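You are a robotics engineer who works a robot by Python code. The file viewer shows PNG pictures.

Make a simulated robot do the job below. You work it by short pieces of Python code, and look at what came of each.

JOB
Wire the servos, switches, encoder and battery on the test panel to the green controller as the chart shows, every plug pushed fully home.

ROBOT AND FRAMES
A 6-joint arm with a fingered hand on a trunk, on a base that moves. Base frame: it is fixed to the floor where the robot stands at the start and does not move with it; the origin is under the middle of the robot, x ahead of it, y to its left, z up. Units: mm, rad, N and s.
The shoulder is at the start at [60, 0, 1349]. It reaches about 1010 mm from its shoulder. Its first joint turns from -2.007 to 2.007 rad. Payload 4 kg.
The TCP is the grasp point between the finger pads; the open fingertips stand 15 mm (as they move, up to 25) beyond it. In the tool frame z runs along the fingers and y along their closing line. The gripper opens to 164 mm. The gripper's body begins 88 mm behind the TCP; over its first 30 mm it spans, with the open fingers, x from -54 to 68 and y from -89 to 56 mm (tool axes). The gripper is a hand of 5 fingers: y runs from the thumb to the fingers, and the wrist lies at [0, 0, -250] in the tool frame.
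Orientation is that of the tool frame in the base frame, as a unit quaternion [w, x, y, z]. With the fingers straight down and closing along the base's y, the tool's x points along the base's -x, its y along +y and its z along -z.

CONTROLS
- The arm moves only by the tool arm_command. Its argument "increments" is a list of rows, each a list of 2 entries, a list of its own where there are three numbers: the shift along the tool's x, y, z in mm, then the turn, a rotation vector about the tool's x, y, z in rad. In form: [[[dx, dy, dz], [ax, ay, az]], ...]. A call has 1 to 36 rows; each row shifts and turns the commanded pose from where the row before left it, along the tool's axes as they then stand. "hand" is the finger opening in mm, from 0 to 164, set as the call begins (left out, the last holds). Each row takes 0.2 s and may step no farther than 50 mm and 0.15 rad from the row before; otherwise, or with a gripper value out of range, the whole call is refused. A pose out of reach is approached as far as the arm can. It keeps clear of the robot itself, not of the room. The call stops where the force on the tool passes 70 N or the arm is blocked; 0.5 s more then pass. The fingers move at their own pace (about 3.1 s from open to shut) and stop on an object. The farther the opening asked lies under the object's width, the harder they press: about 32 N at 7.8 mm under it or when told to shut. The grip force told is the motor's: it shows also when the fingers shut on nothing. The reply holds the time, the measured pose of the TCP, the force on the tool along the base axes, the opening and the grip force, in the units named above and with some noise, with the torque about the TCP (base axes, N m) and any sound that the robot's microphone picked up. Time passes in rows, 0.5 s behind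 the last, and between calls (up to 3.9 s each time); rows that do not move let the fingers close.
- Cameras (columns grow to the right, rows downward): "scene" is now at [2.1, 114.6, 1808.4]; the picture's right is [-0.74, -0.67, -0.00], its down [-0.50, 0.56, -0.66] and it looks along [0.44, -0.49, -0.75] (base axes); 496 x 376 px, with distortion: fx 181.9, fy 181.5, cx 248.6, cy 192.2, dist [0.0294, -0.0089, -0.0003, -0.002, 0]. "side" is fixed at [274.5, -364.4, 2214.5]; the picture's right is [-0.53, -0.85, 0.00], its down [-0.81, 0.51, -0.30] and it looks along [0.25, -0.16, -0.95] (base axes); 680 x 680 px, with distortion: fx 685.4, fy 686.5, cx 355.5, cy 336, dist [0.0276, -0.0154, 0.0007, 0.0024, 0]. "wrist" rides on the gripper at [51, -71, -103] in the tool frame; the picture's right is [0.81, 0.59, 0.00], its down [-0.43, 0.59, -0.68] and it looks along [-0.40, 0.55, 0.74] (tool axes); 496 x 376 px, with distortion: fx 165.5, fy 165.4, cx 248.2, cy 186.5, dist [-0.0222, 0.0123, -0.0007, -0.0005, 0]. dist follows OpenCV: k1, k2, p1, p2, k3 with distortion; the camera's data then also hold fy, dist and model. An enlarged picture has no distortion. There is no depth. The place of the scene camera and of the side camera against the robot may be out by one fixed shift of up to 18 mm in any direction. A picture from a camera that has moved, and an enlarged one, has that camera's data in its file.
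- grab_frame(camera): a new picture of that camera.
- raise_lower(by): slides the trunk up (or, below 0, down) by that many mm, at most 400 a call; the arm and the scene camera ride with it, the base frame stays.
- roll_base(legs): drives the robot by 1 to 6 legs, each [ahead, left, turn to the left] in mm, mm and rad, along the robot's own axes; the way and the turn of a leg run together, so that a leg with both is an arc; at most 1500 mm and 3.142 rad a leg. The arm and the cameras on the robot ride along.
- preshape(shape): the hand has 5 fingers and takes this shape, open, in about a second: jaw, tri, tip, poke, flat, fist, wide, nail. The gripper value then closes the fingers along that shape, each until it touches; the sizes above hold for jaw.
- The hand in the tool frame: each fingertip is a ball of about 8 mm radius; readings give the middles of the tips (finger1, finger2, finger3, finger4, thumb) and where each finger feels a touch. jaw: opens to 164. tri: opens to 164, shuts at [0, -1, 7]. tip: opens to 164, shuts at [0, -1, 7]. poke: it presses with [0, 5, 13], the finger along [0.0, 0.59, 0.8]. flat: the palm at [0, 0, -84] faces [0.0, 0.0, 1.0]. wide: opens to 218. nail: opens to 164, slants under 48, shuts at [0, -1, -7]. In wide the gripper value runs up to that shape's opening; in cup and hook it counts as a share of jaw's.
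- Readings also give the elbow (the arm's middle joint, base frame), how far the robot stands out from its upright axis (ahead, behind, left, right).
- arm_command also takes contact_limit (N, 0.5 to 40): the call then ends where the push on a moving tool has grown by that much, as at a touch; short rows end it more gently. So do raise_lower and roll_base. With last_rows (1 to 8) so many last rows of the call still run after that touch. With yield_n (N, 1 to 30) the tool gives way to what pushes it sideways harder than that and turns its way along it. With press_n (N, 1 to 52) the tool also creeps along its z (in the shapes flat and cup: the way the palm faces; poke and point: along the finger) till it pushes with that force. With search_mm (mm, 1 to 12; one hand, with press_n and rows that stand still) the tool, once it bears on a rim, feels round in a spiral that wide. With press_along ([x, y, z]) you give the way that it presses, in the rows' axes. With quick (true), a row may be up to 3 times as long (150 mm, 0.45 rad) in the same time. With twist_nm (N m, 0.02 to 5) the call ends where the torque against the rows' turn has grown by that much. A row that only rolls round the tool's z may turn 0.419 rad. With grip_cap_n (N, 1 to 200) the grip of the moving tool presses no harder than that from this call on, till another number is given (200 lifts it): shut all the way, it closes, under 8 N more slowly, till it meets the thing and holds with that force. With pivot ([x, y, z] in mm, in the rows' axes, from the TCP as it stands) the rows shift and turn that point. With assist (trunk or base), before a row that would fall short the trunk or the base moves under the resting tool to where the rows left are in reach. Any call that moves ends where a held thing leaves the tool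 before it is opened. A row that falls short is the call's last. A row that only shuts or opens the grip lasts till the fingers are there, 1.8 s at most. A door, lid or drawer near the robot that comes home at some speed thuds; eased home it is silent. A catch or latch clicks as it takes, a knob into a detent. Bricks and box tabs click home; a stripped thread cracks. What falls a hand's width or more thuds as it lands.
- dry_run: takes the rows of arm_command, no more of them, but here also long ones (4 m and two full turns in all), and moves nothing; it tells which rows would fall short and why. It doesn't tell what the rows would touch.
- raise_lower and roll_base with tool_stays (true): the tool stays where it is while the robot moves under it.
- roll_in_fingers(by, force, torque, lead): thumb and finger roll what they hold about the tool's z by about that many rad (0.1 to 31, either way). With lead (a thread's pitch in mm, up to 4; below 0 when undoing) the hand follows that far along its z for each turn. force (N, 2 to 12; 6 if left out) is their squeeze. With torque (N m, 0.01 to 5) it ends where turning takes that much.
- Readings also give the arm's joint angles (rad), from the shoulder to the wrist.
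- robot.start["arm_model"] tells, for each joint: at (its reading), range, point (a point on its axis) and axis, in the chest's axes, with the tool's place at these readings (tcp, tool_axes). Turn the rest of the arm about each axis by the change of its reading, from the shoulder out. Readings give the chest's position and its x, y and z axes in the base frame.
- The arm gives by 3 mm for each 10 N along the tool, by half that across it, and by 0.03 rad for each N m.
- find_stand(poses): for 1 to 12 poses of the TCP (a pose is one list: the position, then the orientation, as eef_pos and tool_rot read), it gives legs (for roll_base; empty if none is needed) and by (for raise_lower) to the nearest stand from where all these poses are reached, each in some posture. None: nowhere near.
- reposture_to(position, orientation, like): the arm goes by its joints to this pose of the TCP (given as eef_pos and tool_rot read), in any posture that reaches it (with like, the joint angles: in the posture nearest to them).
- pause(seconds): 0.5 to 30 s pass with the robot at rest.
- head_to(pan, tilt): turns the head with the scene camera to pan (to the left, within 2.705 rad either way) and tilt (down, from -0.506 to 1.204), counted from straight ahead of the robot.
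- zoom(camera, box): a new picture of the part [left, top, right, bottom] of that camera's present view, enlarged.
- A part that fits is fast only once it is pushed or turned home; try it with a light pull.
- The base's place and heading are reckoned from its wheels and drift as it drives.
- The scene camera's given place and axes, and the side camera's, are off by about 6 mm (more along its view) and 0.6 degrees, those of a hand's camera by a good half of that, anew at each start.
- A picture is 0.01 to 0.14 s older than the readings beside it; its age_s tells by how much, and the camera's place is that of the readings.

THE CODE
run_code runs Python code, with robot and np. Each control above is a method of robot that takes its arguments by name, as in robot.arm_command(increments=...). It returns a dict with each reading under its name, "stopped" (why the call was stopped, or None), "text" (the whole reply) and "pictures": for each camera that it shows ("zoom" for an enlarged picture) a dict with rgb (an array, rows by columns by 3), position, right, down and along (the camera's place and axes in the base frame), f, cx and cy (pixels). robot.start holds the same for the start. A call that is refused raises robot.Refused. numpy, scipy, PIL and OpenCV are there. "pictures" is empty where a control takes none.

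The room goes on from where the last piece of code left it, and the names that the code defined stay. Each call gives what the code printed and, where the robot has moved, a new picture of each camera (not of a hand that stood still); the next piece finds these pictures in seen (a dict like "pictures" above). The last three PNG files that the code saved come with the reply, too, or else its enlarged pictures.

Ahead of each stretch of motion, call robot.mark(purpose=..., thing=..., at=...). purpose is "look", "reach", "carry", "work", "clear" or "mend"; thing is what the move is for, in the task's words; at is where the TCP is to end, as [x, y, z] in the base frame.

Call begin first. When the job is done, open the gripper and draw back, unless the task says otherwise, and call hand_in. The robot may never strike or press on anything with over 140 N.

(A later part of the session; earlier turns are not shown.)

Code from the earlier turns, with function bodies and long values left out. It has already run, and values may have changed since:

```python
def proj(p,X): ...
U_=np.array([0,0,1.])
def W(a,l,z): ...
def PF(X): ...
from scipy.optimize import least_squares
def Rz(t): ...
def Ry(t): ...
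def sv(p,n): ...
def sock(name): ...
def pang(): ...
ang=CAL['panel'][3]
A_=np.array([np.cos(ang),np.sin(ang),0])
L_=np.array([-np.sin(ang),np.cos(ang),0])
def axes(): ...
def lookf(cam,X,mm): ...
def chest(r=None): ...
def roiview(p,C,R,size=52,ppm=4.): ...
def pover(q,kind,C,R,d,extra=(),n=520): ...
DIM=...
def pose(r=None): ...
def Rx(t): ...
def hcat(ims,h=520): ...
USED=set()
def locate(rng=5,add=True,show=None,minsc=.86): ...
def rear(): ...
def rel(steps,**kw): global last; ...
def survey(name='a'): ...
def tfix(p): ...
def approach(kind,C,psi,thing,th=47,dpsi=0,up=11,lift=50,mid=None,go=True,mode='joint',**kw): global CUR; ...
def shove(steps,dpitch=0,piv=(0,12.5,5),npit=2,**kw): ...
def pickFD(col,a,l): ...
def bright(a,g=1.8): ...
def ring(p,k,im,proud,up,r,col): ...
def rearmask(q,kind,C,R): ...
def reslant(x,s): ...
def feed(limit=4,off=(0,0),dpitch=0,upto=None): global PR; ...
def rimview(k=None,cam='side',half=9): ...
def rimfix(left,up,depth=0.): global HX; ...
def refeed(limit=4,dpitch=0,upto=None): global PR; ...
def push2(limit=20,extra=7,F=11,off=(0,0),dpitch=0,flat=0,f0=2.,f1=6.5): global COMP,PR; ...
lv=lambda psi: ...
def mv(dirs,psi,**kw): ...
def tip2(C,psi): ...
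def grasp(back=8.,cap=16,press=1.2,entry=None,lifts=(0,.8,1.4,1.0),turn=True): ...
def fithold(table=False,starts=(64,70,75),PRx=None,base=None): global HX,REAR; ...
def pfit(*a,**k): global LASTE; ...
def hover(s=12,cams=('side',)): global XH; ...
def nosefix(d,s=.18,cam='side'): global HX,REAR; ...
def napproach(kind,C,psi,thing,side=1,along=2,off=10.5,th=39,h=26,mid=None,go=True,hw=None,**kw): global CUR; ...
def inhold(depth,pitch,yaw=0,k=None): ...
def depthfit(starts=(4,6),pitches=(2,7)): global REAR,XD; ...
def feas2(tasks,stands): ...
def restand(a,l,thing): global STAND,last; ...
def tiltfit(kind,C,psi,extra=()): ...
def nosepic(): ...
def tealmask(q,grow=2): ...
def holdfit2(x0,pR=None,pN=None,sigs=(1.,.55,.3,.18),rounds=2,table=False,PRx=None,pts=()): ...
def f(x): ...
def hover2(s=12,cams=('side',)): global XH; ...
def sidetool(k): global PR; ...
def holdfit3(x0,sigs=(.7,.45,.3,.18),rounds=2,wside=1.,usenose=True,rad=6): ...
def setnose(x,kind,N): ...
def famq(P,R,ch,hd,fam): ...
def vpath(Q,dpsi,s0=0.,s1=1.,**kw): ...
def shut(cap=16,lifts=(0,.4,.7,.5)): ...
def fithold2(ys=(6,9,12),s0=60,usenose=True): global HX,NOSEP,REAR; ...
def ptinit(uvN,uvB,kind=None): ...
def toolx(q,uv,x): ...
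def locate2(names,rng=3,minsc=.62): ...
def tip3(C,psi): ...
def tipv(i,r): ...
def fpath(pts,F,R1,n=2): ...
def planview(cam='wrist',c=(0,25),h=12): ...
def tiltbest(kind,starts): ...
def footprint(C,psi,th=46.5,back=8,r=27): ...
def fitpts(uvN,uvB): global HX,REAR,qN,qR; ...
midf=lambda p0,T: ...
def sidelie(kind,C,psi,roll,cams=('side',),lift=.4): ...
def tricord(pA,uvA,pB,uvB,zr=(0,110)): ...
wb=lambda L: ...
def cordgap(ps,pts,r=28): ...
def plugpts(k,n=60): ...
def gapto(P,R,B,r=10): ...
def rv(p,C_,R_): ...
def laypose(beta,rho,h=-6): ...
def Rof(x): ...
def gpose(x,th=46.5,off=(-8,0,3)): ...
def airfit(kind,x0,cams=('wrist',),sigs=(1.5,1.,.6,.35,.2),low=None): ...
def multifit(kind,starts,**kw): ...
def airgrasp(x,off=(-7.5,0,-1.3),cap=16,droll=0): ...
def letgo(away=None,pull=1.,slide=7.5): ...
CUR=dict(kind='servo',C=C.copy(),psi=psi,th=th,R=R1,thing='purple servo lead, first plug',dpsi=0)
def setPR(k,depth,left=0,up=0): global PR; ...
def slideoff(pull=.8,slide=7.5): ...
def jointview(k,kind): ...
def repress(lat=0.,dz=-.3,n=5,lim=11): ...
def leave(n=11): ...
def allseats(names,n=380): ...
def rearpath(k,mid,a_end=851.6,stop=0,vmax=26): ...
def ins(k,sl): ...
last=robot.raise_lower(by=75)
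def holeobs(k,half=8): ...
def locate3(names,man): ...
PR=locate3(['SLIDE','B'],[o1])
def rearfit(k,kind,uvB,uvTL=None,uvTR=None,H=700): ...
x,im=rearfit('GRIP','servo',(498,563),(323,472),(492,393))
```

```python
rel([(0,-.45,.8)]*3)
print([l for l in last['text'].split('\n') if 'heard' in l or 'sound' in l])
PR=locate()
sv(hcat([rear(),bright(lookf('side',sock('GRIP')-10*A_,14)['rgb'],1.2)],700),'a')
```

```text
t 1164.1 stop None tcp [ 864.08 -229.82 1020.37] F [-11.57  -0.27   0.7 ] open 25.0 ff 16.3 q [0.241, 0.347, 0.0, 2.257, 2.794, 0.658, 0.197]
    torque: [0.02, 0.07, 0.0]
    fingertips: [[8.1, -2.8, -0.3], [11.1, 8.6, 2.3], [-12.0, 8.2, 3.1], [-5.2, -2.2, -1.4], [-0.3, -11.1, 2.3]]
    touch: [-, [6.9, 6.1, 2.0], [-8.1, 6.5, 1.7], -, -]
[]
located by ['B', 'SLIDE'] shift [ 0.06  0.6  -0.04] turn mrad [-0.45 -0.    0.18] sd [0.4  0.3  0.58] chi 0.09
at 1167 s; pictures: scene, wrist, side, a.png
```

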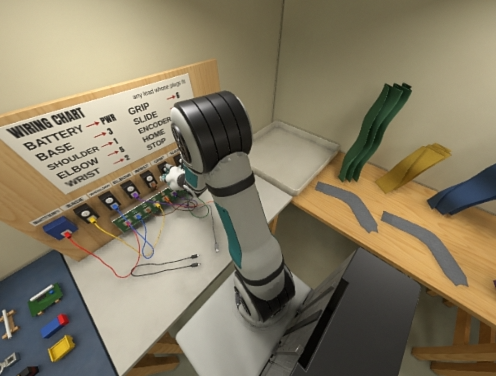

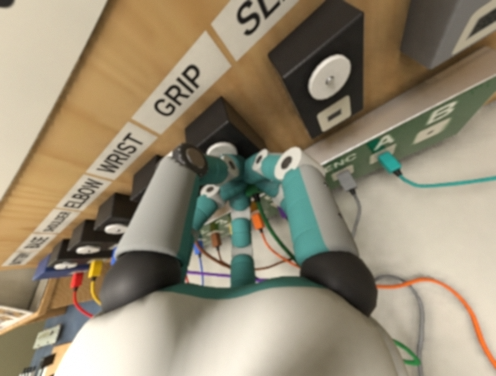

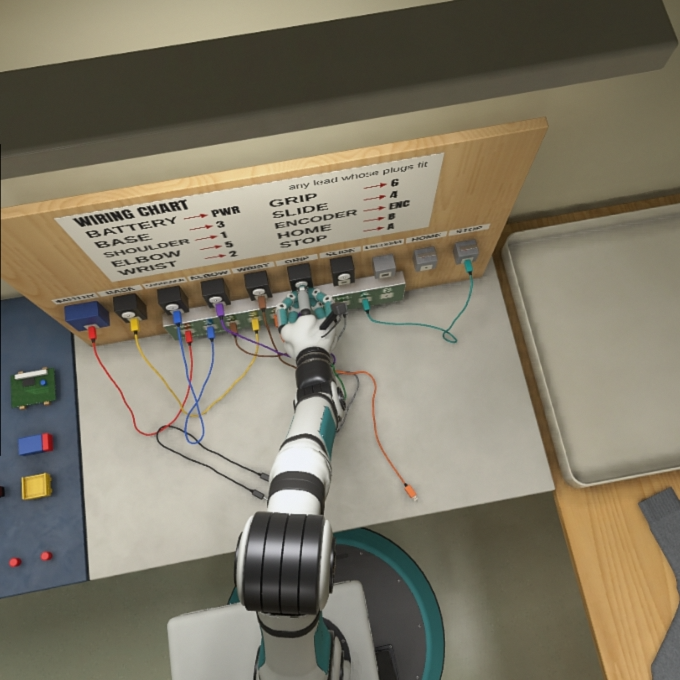

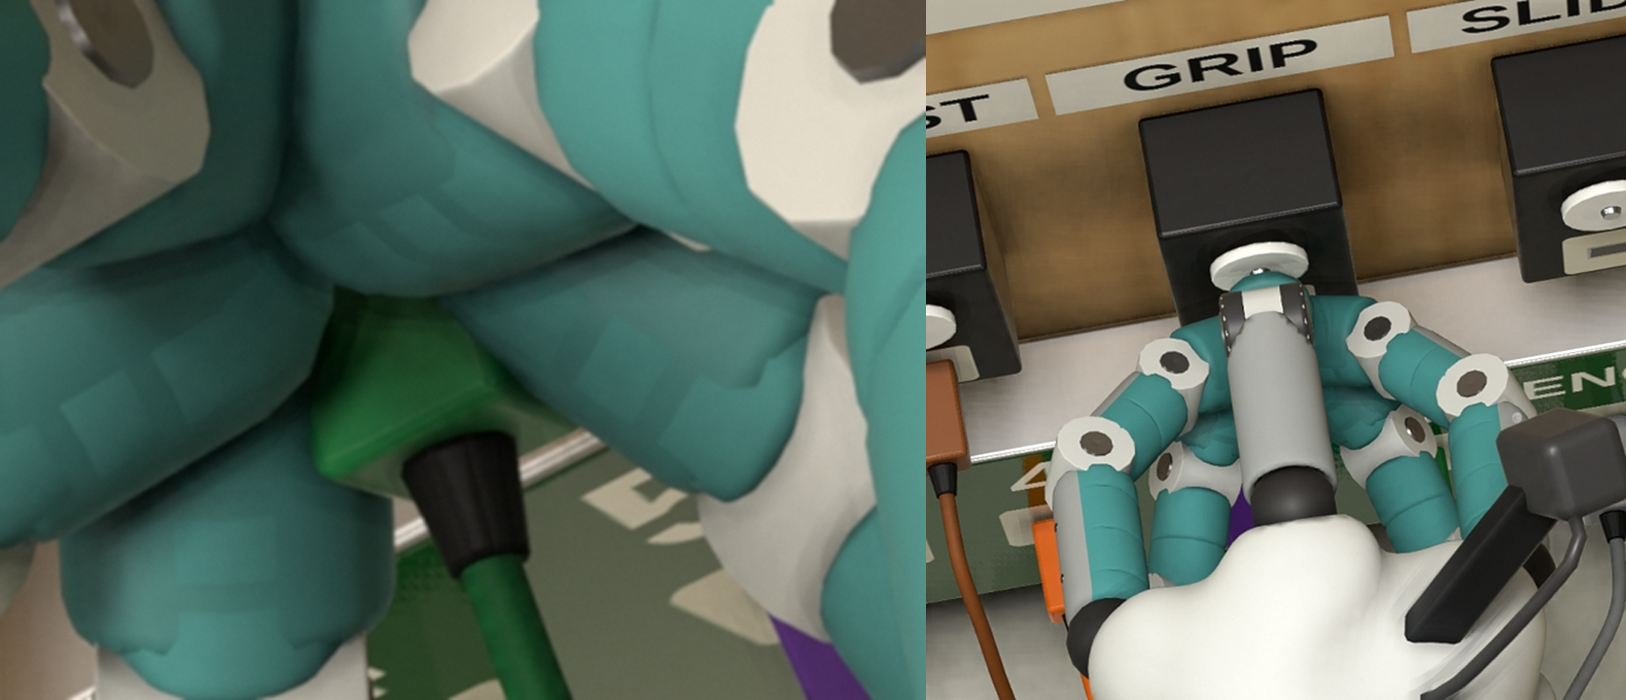

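```python
x,im=rearfit('GRIP','servo',(494,565),(320,473),(489,395))
shove([(1.1,0,0)]*3,contact_limit=6)
print([l for l in last['text'].split('\n') if 'heard' in l or 'sound' in l])
PR=locate()
sv(hcat([rear(),bright(lookf('side',sock('GRIP')-10*A_,14)['rgb'],1.2)],700),'a')
```

```text
gap 2.61 +- 0.49 yaw, pitch, roll [-2.8  5.7 -3.3] [0.9 2.  1.4] [-0.11 -0.05] res [-1.7 -1.5 -0.3  2.3  1.7 -0.6 -0.4 -0.2 -1.4 -0.5  0.7]
t 1170.5 stop None tcp [ 864.58 -229.36 1019.85] F [-15.52   0.78   2.4 ] open 25.0 ff 16.4 q [0.241, 0.349, 0.0, 2.251, 2.794, 0.656, 0.199]
    torque: [0.0, 0.0, 0.01]
    fingertips: [[7.1, -2.0, -0.2], [11.1, 8.6, 2.3], [-12.0, 8.2, 3.1], [-5.2, -2.2, -1.4], [-0.9, -10.8, 1.4]]
    touch: [-, [6.7, 5.8, 2.0], [-7.3, 5.3, 2.1], -, -]
[]
located by ['B', 'SLIDE'] shift [0.42 0.11 0.52] turn mrad [-0.01  0.2  -0.05] sd [0.42 0.31 0.61] chi 0.07
at 1174 s; pictures: scene, wrist, side, a.png
```

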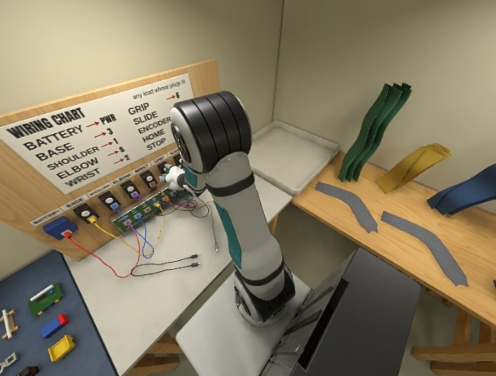

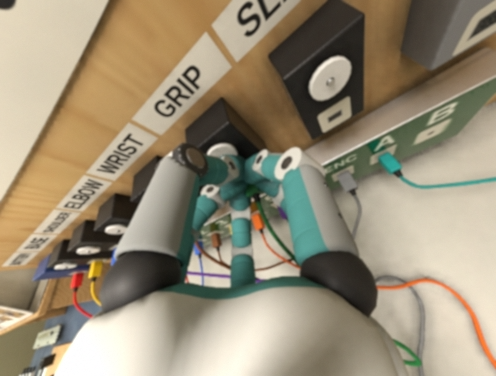

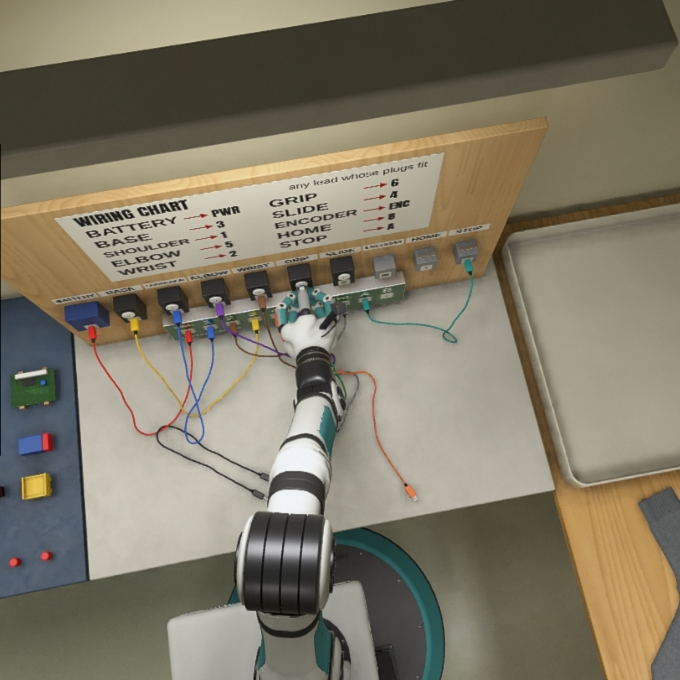

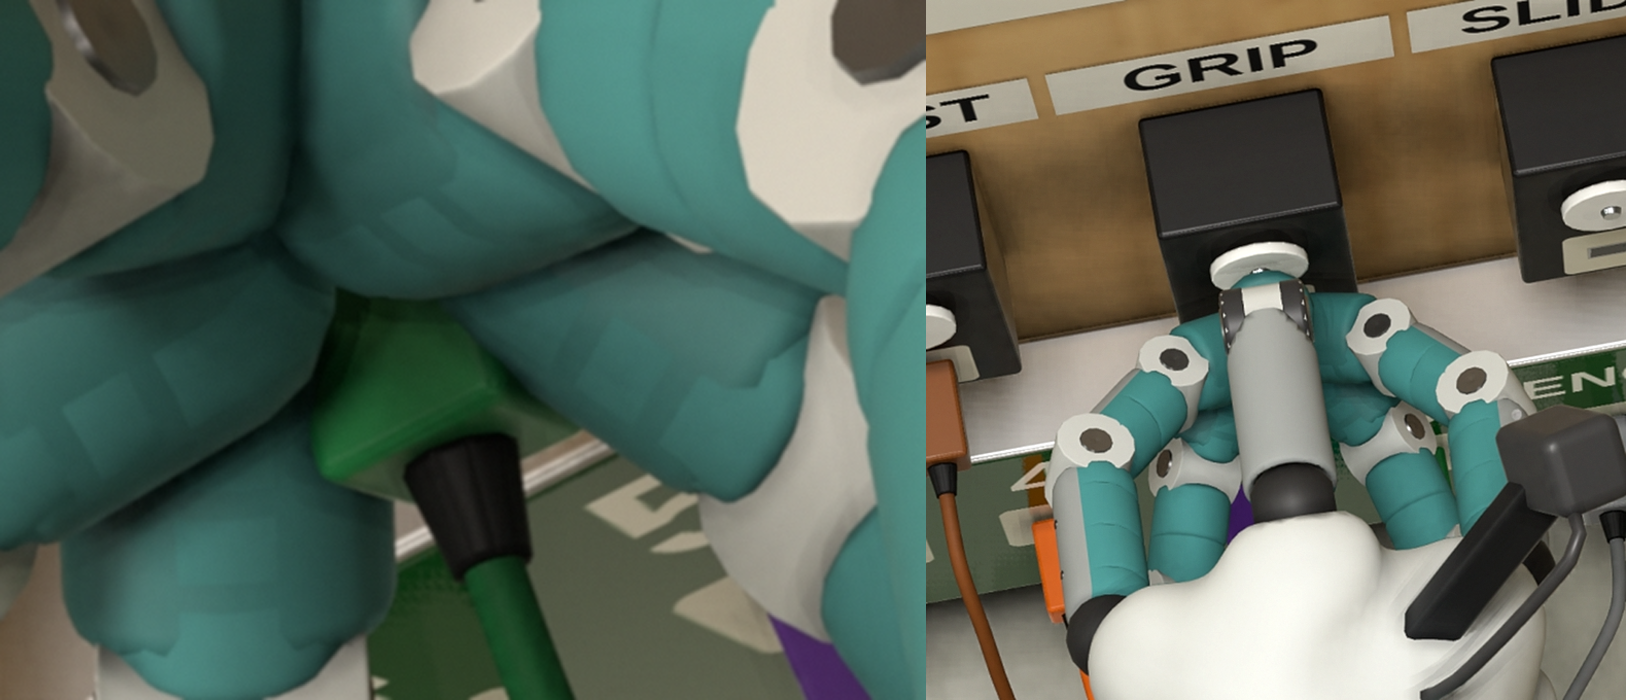

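```python
Fa=abs(PF(np.array(last['ft_force']))[0]);d=.55*Fa-1.2;c=-COMP*1.2
robot.mark(purpose='work',thing=CUR['thing']+': shift the fingers behind the plug to press it home',at=W(849.5,-229.3,1020.3).tolist())
rel([(-d*w,c[0]*w,c[1]*w) for w in (.33,.3,.22,.15)])
rel([(0,0,0)]*3,grip_cap_n=1);a0=PF(pose()[0])[0]
for it in range(3):
    d=PF(pose()[0])[0]-849.5
    if d<1.5: break
    n=int(np.ceil(d/2));rel([(-d/n,0,0)]*n,contact_limit=6)
    if not last['stopped'] or 'held thing' not in last['stopped']: break
PR=locate()
sv(hcat([jointview('GRIP','servo'),bright(rear()['rgb'],1.3),bright(lookf('side',sock('GRIP')-10*A_,14)['rgb'],1.2)],560),'a')
```

```text
t 1175.4 stop None tcp [ 864.2  -229.51 1020.29] F [-4.61 -0.27 -0.8 ] open 24.8 ff 15.7 q [0.243, 0.342, 0.0, 2.26, 2.791, 0.661, 0.199]
    torque: [0.02, 0.02, 0.02]
    fingertips: [[7.2, -2.0, 0.1], [11.1, 8.6, 2.3], [-12.0, 8.2, 3.1], [-5.2, -2.2, -1.4], [-0.9, -10.8, 1.4]]
    touch: [-, [7.1, 5.9, 2.3], [-8.0, 6.3, 2.1], -, -]
t 1177.1 stop None tcp [ 863.98 -229.64 1019.96] F [-4.51  1.69 -2.5 ] open 24.8 ff 1.7 q [0.243, 0.342, 0.0, 2.262, 2.791, 0.661, 0.199]
    mean force: [-3.61, 2.56, -1.81]
    torque: [0.0, 0.02, 0.01]
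    fingertips: [[15.5, -5.0, 4.0], [13.1, 12.4, 4.9], [-12.6, 11.1, 5.1], [-14.5, -5.0, 5.0], [0.7, -11.9, 1.9]]
    touch: [-, [6.6, 12.2, 5.5], [-5.6, 11.7, 5.1], -, [0.6, -18.3, 6.0]]
t 1179.7 stop None tcp [ 851.12 -230.1  1021.71] F [ 0.47  0.72 -0.1 ] open 27.0 ff 1.3 q [0.251, 0.319, 0.0, 2.3, 2.787, 0.681, 0.195]
    torque: [0.02, 0.0, 0.04]
    fingertips: [[17.4, -6.1, 4.9], [12.0, 17.3, 6.5], [-12.0, 14.5, 5.5], [-19.0, -6.1, 5.8], [-0.4, -21.3, 5.8]]
located by ['B', 'SLIDE'] shift [ 0.25  0.47 -0.39] turn mrad [ 0.49 -0.42  0.32] sd [0.45 0.31 0.56] chi 0.08
at 1183 s; pictures: scene, wrist, side, a.png
```

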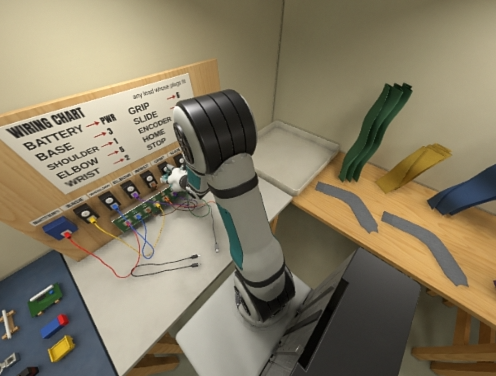

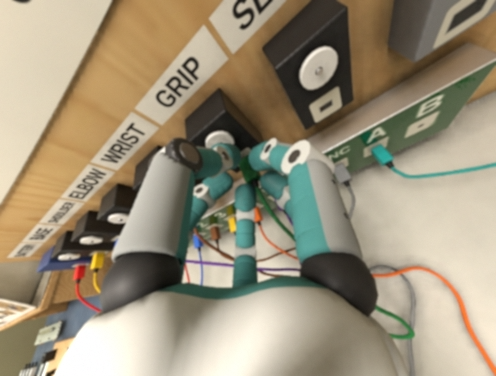

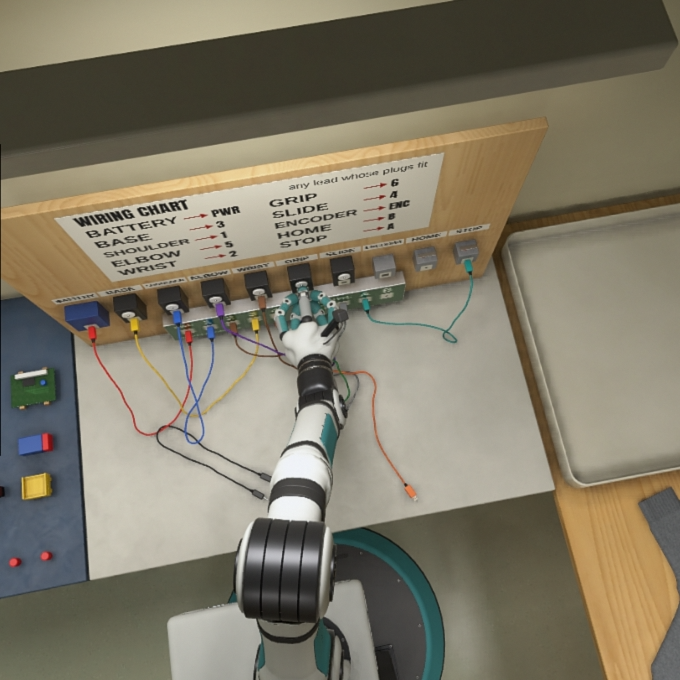

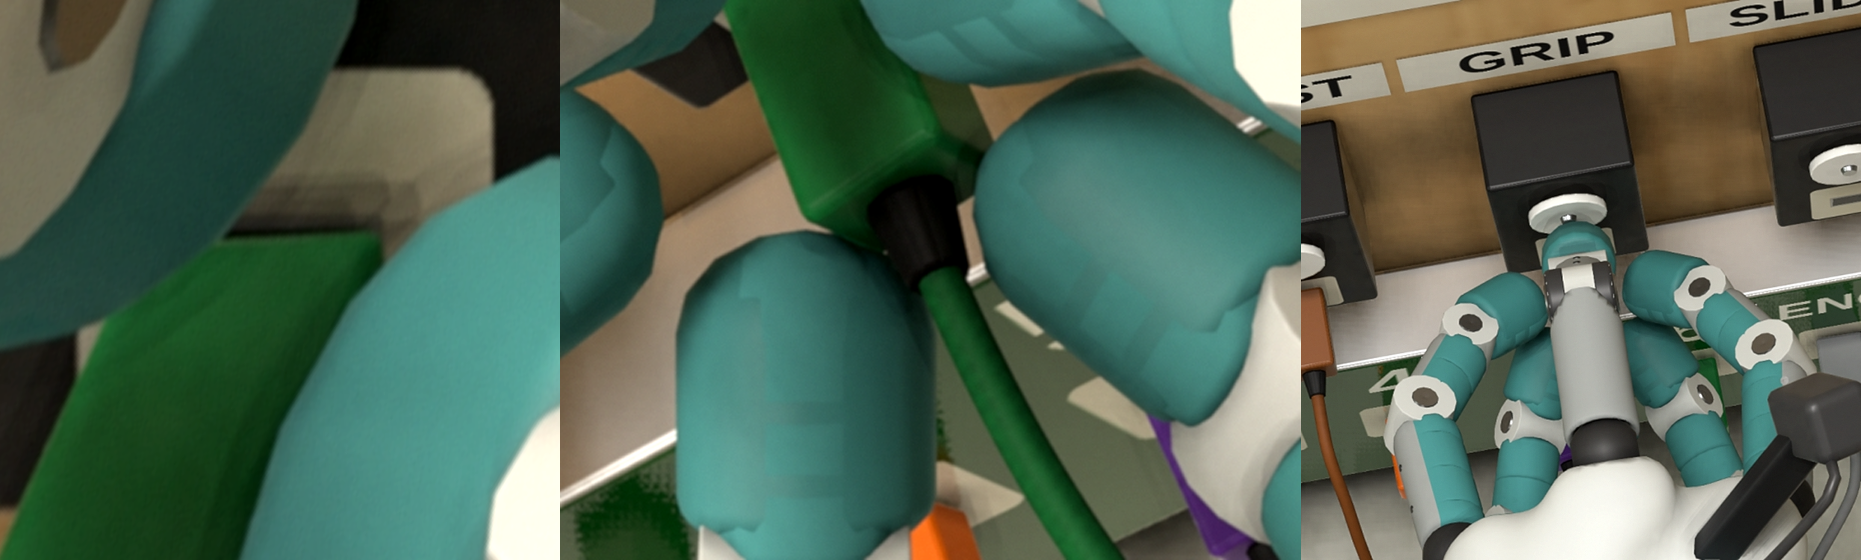

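```python
robot.mark(purpose='work',thing=CUR['thing']+': press fully home in GRIP',at=W(852,-229.3,1021).tolist())
rel([(-1.1,.25,0)]*2,hand=6,grip_cap_n=14)
shove([(1.4,0,-.2)]*9,contact_limit=14)
print([l for l in last['text'].split('\n') if 'heard' in l or 'sound' in l])
sv(hcat([jointview('GRIP','servo'),bright(rear()['rgb'],1.3),bright(lookf('side',sock('GRIP')-10*A_,14)['rgb'],1.2)],560),'a')
```

```text
t 1184.9 stop None tcp [ 848.06 -229.   1020.63] F [-0.88 -0.77 -0.4 ] open 22.8 ff 9.0 q [0.251, 0.312, 0.0, 2.309, 2.787, 0.682, 0.195]
    torque: [-0.02, 0.0, 0.03]
    fingertips: [[10.3, -3.7, 2.9], [9.7, 11.5, 4.0], [-9.0, 11.5, 3.3], [-11.1, -3.8, 3.3], [0.8, -13.9, 3.9]]
    touch: [[7.4, -2.4, 6.9], [6.8, 9.4, 10.1], [-6.0, 8.8, 11.2], -, -]
t 1187.6 stop stopped in row 8: the force on the tool changed by as much as was asked; the commanded pose now lies on the row's line, as far along as the tool got tcp [ 848.53 -228.5  1021.16] F [-4.82  0.83  0.3 ] open 17.9 ff 14.0 q [0.251, 0.314, 0.0, 2.307, 2.786, 0.679, 0.195]
    torque: [-0.03, -0.05, 0.02]
    fingertips: [[8.8, -3.2, 2.5], [7.9, 10.2, 4.7], [-8.1, 10.0, 5.1], [-9.3, -2.6, 2.5], [0.3, -9.1, 3.0]]
    touch: [[6.0, -3.4, 8.1], [7.0, 7.6, 11.7], [-6.2, 8.2, 11.0], [-5.7, -2.7, 8.3], -]
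    heard: snap
    stopped in row 8: the force on the tool changed by as much as was asked; the commanded pose now lies on the row's line, as far along as the tool got
['heard: snap']
at 1190 s; pictures: scene, wrist, side, a.png
```

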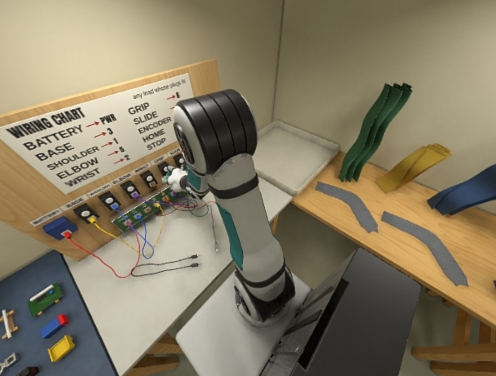

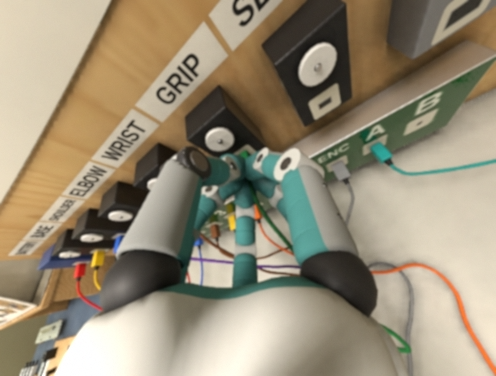

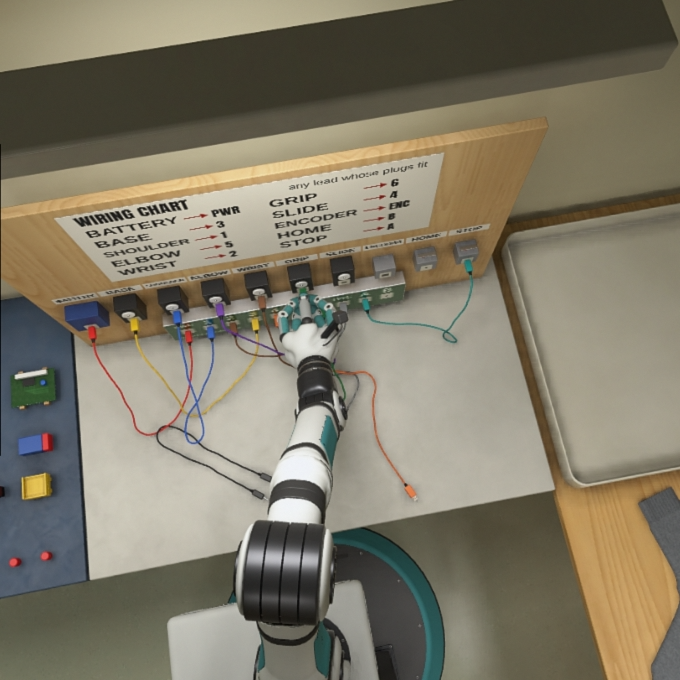

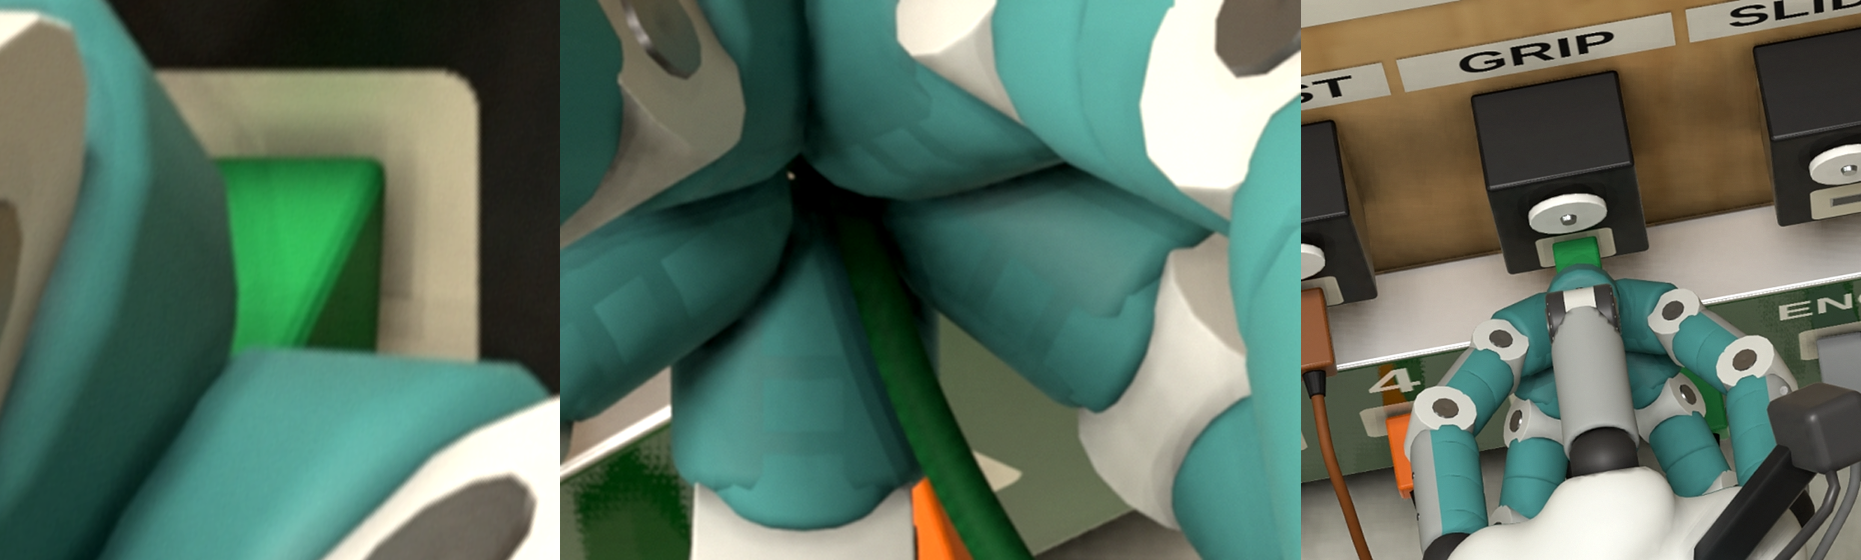

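```python
USED.add('GRIP')
robot.mark(purpose='clear',thing=CUR['thing'],at=W(790,-229,1068).tolist())
rel([(-1,0,0),(-1,0,0),(-1.5,0,0),(-3,0,0),(-5,0,0),(-8,0,3),(-14,0,12),(-15,0,18),(-10,0,14)],hand=38,grip_cap_n=16)
sv(allseats(['BATTERY','BASE','GRIP','6','5']),'a')
FD=survey('b')
```

```text
t 1194.5 stop None tcp [ 791.72 -228.59 1068.12] F [-0.11 -0.26  0.9 ] open 38.6 ff 0.0 q [0.293, 0.07, 0.0, 2.463, 2.677, 0.606, 0.29]
    torque: [-0.01, 0.01, 0.01]
    fingertips: [[25.6, -9.2, 6.3], [15.8, 22.1, 6.3], [-15.8, 22.2, 6.5], [-26.4, -8.2, 6.5], [0.3, -26.7, 6.9]]
BATTERY gap -0.09 top edge 0.36 pitch, yaw [4.7 1.9] 0.26
BASE gap -0.23 top edge -0.18 pitch, yaw [1.  0.1] 0.19
GRIP gap 0.35 top edge 0.12 pitch, yaw [-1.9  1.6] 0.19
6 gap 0.17 top edge 0.12 pitch, yaw [-0.4  0.3] 0.25
5 gap 0.54 top edge 0.68 pitch, yaw [1.6 4.3] 0.13
0 red [893.  32.] 5
1 blk [ 861. -266.] -155
2 blk [571. -90.] -122
3 blk [542. -69.] -125
4 yel [ 894. -113.] 2
5 teal [ 895. -355.] 0
6 blue [894. -16.] 2
7 brown [ 940. -134.] 4
8 grey [ 596. -256.] 1
9 green [ 940. -227.] 3
10 purp [939. -42.] 2
11 org [ 490. -368.] -154
at 1195 s; pictures: scene, wrist, side, a.png, b.png
```

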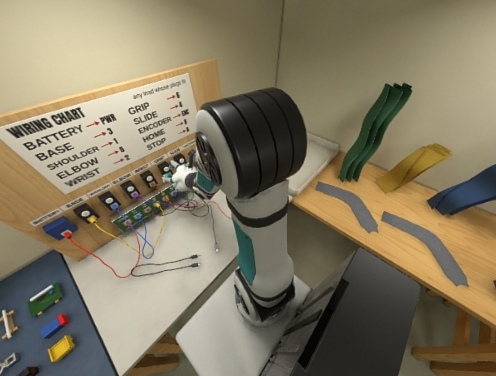

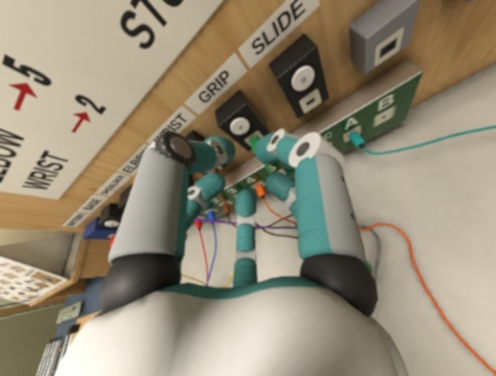

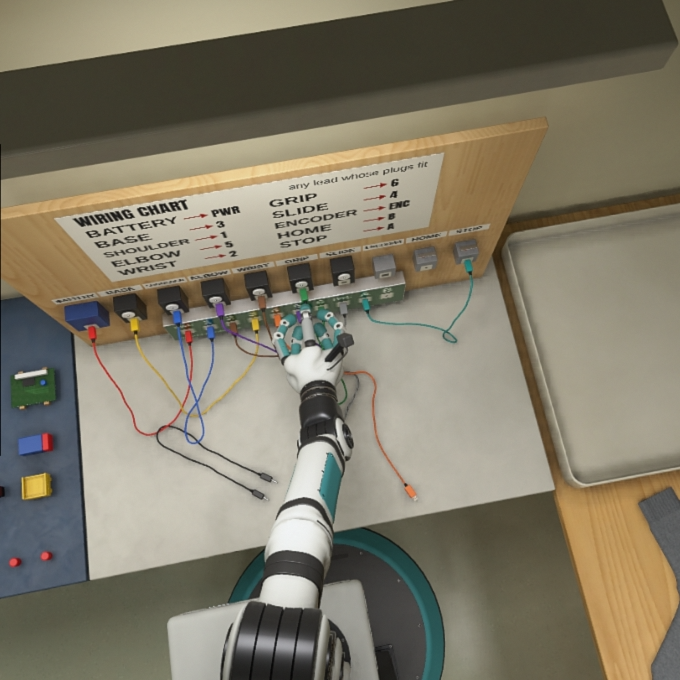

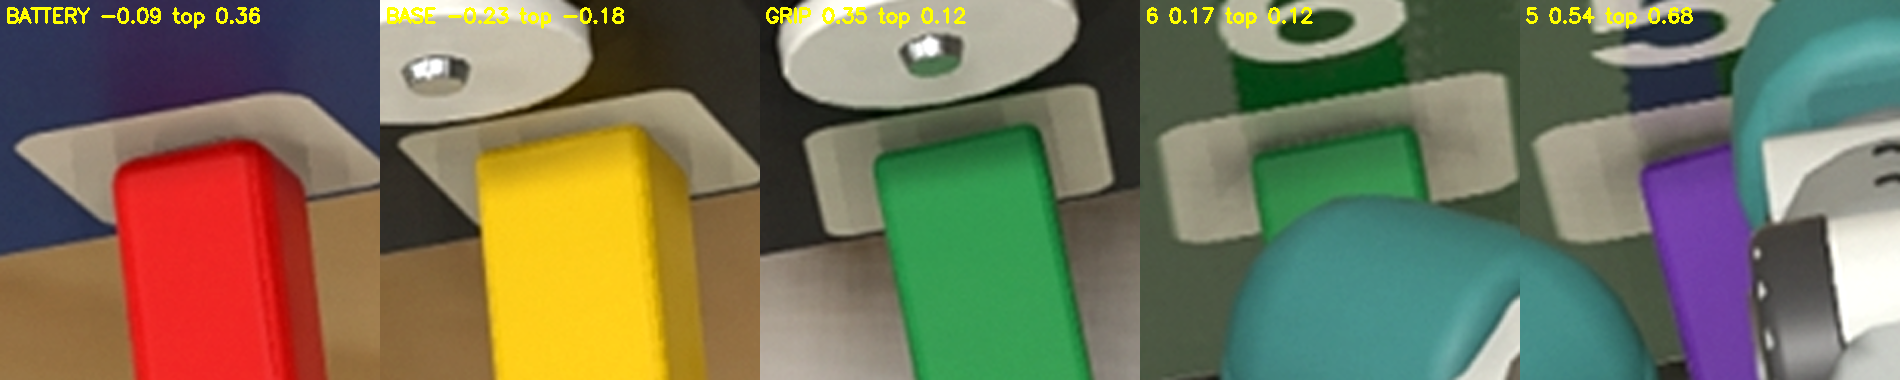

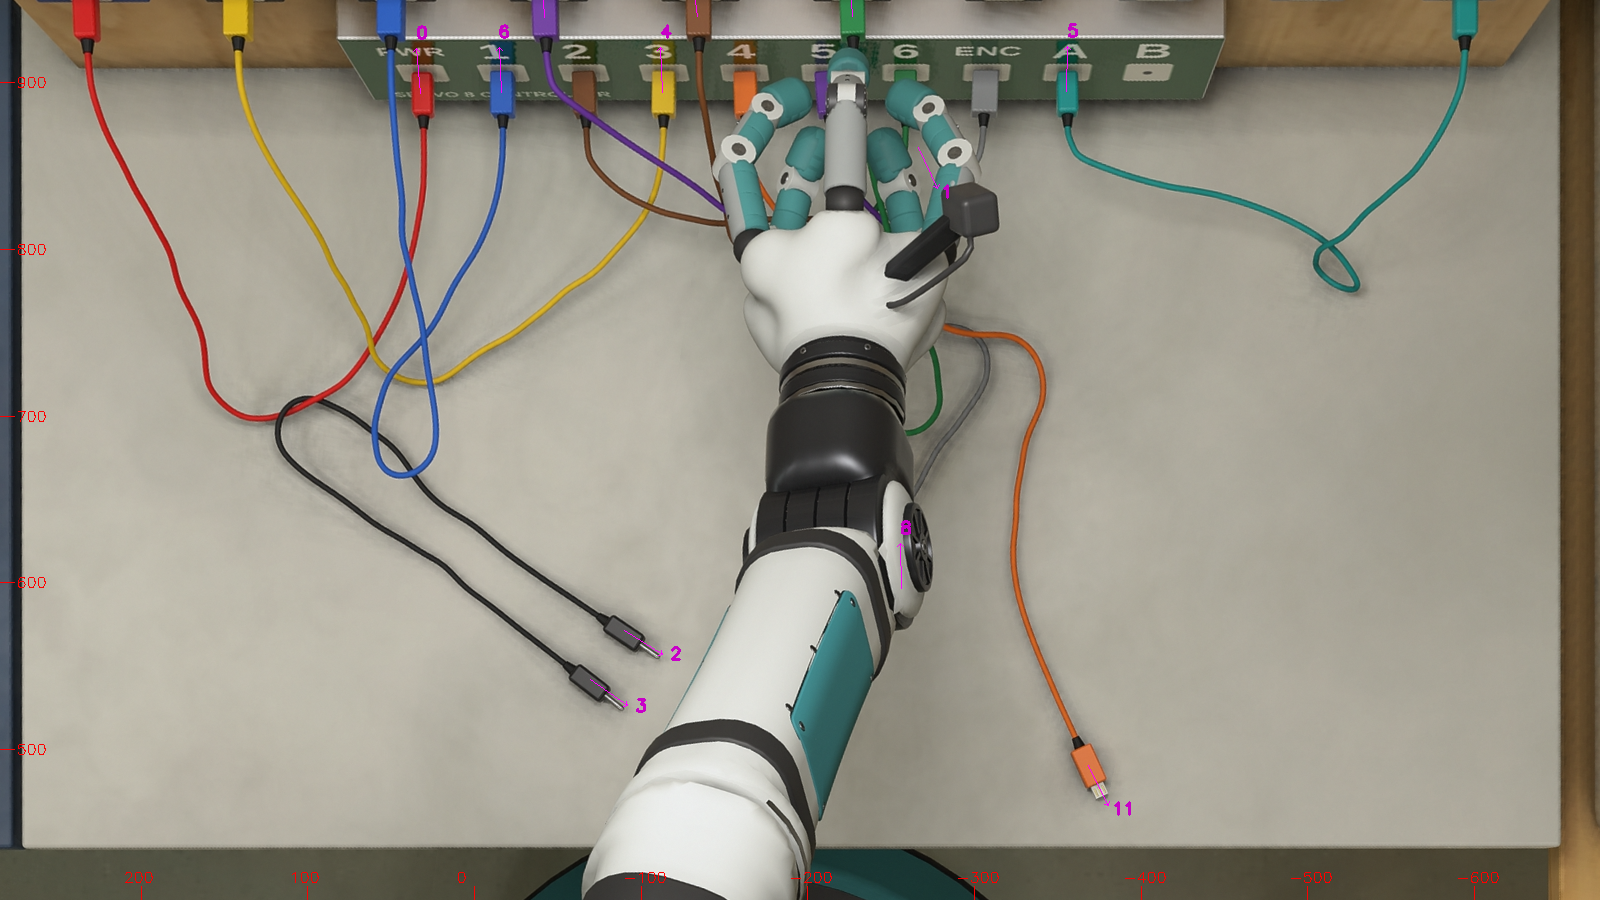

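```python
C,psi,im=pickFD('org',490,-368)
print(PF(C),np.degrees(psi-ang));sv(im,'b')
def showpath(ps,n=2):
    ch,hd=chest()
    for P,R in ps[::n]: print(PF(P).round(0),'wrist',PF(P-250*R[:,2]).round(0),'head',round(np.degrees(np.arctan2(R[:,2]@L_,R[:,2]@A_))),'slant',round(np.degrees(np.arccos(-R[2,2]))))
ps=approach('servo',C,psi,'orange servo lead, second plug',th=46.5,fam='-',mid=[W(745,-370,1060),W(515,-410,970)],s0=.0,s1=.85,go=False);showpath(ps)
```

```text
side fit [ 490.35 -368.45  825.5 ] -155.4 [(8227, 0.279)]
[ 490.35 -368.45  825.5 ] -155.37624159356469
plan: 29 rows, margin 0.10 (end 0.19), max dq 0.04, table 10.7 (mid 48.3), panel 59.6, pitch -29..17, q end [ 0.38  0.63  0.    2.1   2.52 -1.13  2.81]
every row is in reach
[ 790. -234. 1069.] wrist [ 560. -228. 1167.] head -2 slant 67
[ 778. -264. 1069.] wrist [ 556. -240. 1181.] head -6 slant 63
[ 759. -296. 1065.] wrist [ 551. -252. 1198.] head -12 slant 58
[ 737. -320. 1059.] wrist [ 549. -261. 1213.] head -18 slant 52
[ 714. -340. 1050.] wrist [ 549. -267. 1224.] head -24 slant 46
[ 689. -356. 1040.] wrist [ 552. -273. 1232.] head -31 slant 40
[ 664. -369. 1028.] wrist [ 559. -278. 1236.] head -41 slant 34
[ 639. -379. 1016.] wrist [ 568. -283. 1236.] head -54 slant 28
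[ 613. -386. 1002.] wrist [ 582. -289. 1231.] head -72 slant 24
[ 588. -390.  988.] wrist [ 599. -295. 1219.] head -97 slant 23
[ 563. -391.  972.] wrist [ 619. -301. 1198.] head -122 slant 25
[ 540. -390.  953.] wrist [ 642. -306. 1165.] head -140 slant 32
[ 519. -386.  928.] wrist [ 666. -308. 1115.] head -152 slant 42
[ 495. -376.  884.] wrist [ 660. -301. 1056.] head -155 slant 46
[ 490. -369.  860.] wrist [ 655. -293. 1032.] head -155 slant 46
at 1195 s; pictures: scene, wrist, side, b.png
```

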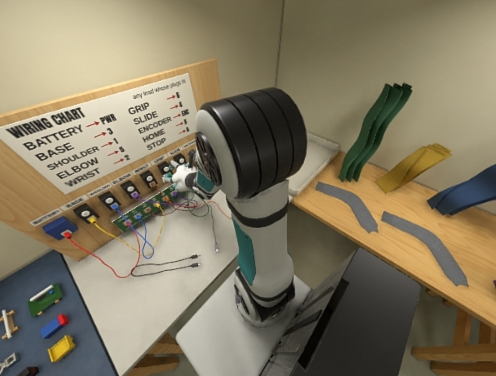

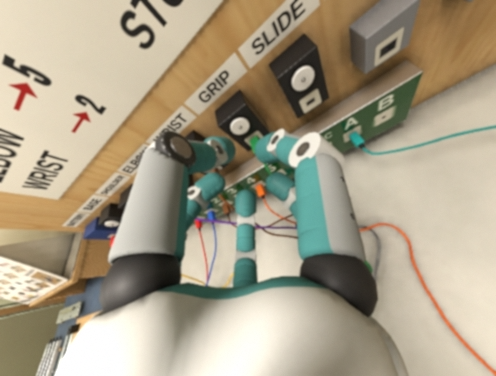

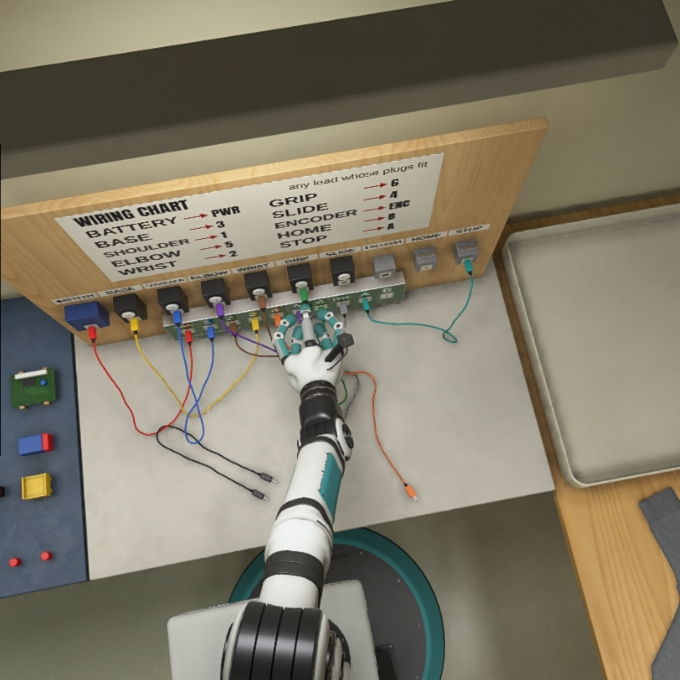

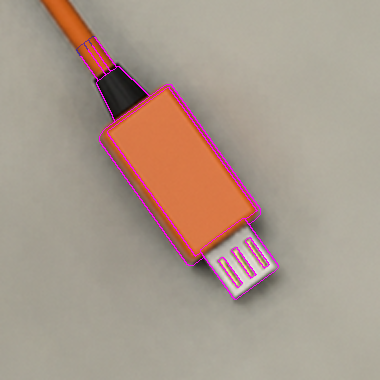

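```python
ps=approach('servo',C,psi,'orange servo lead, second plug',th=46.5,fam='-',mid=[W(745,-370,1060),W(515,-410,970)],s0=.0,s1=.85,go=True)
x,im=tiltfit('servo',CUR['C'],CUR['psi']);CUR.update(C=x[:3],psi=x[3])
sv(hcat([im,footprint(CUR['C'],CUR['psi'])],600),'a')
```

```text
plan: 29 rows, margin 0.10 (end 0.19), max dq 0.04, table 10.7 (mid 48.3), panel 59.6, pitch -29..17, q end [ 0.38  0.63  0.    2.1   2.52 -1.13  2.81]
every row is in reach
t 1200.6 stop None tcp [ 491.03 -367.11  858.94] F [-0.07  0.19 -0.7 ] open 38.6 ff 0.0 q [0.375, 0.627, 0.0, 2.101, 2.522, -1.124, 2.815]
    torque: [0.04, -0.02, -0.01]
    fingertips: [[25.6, -9.2, 6.3], [15.8, 22.1, 6.3], [-15.8, 22.2, 6.5], [-26.4, -8.2, 6.5], [0.3, -26.7, 6.9]]
plug [ 490.65 -368.06  825.51] -155.7 [(6294, 0.149)]
f2 [-11.32 -16.55  13.07] f3 [-11.43  15.05  12.89] pinch [-9.42 -0.74 14.15]
plug [ 490.72 -367.74  826.22] head, nose down, roll [-155.19    1.23    0.55] [(6168, 0.153)] [0.03 0.04 0.09] [0.12 0.3  0.43]
f2 [-11.25 -16.21  12.35] f3 [-11.11  15.39  12.17] pinch [-9.23 -0.41 13.44]
at 1201 s; pictures: scene, wrist, side, a.png
```

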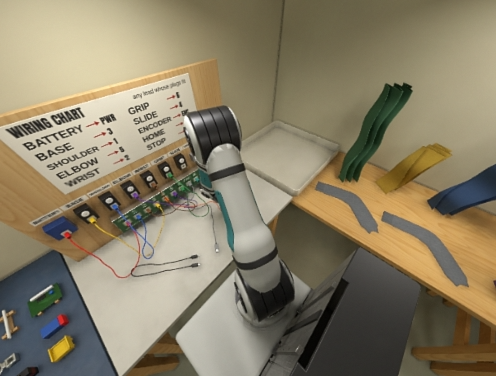

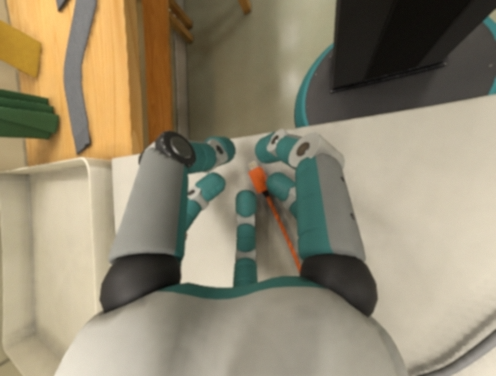

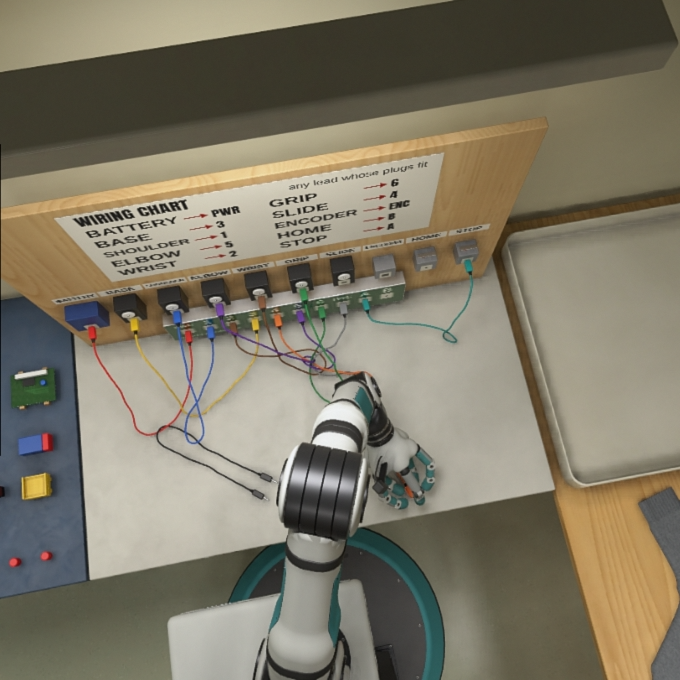

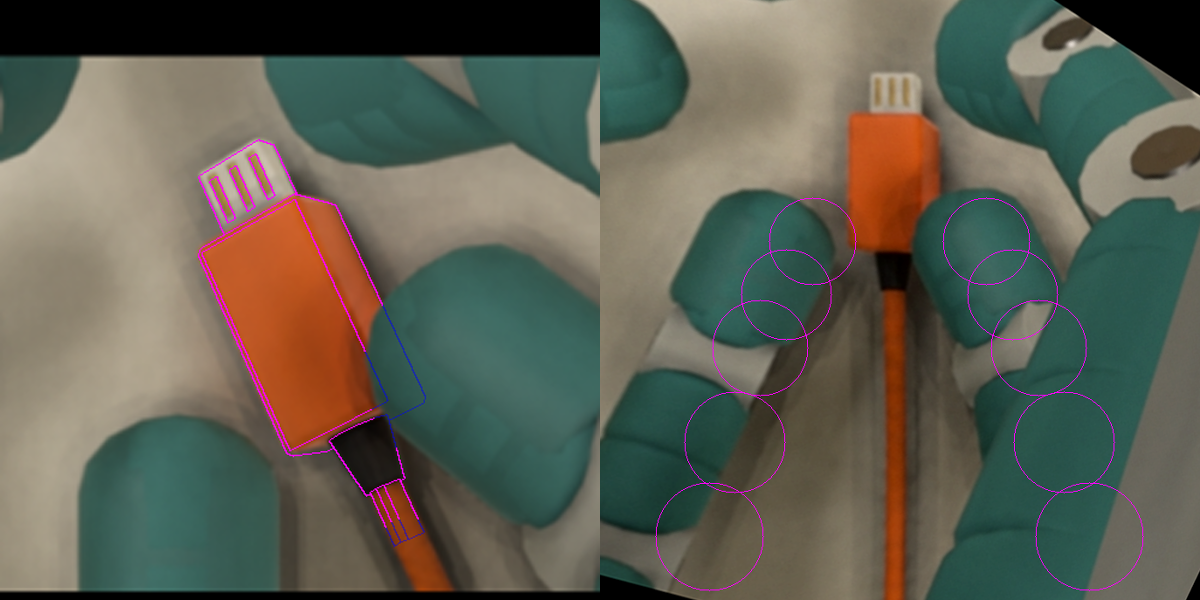

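```python
grasp(back=8.3,cap=16,press=.7,lifts=(0,.4,.7,.5))
sv(hcat([rear(),nosepic()],600),'a')
```

```text
t 1201.7 stop None tcp [ 490.64 -369.17  848.6 ] F [-0.42  0.27 -0.1 ] open 38.8 ff 0.1 q [0.38, 0.654, 0.0, 2.094, 2.515, -1.105, 2.826]
    torque: [0.0, -0.01, -0.05]
    fingertips: [[25.6, -9.2, 6.3], [15.5, 20.5, 5.6], [-15.9, 20.7, 5.5], [-26.4, -8.2, 6.5], [0.3, -26.7, 6.9]]
    touch: [-, [16.1, 29.2, 11.0], [-15.1, 29.0, 11.4], -, -]
t 1207.4 stop None tcp [ 490.17 -368.54  849.67] F [-0.19 -0.61  0.1 ] open 11.8 ff 16.0 q [0.38, 0.649, 0.0, 2.098, 2.515, -1.105, 2.826]
    torque: [0.0, -0.05, -0.02]
    fingertips: [[9.3, -2.5, 3.8], [13.1, 9.0, 5.8], [-12.0, 7.7, 4.2], [-9.1, -1.8, 2.9], [-0.4, -8.0, 4.2]]
    touch: [-, [8.6, 6.6, 5.0], [-7.8, 6.0, 5.0], -, -]
pinch height 10.619432341960646
at 1207 s; pictures: scene, wrist, side, a.png
```

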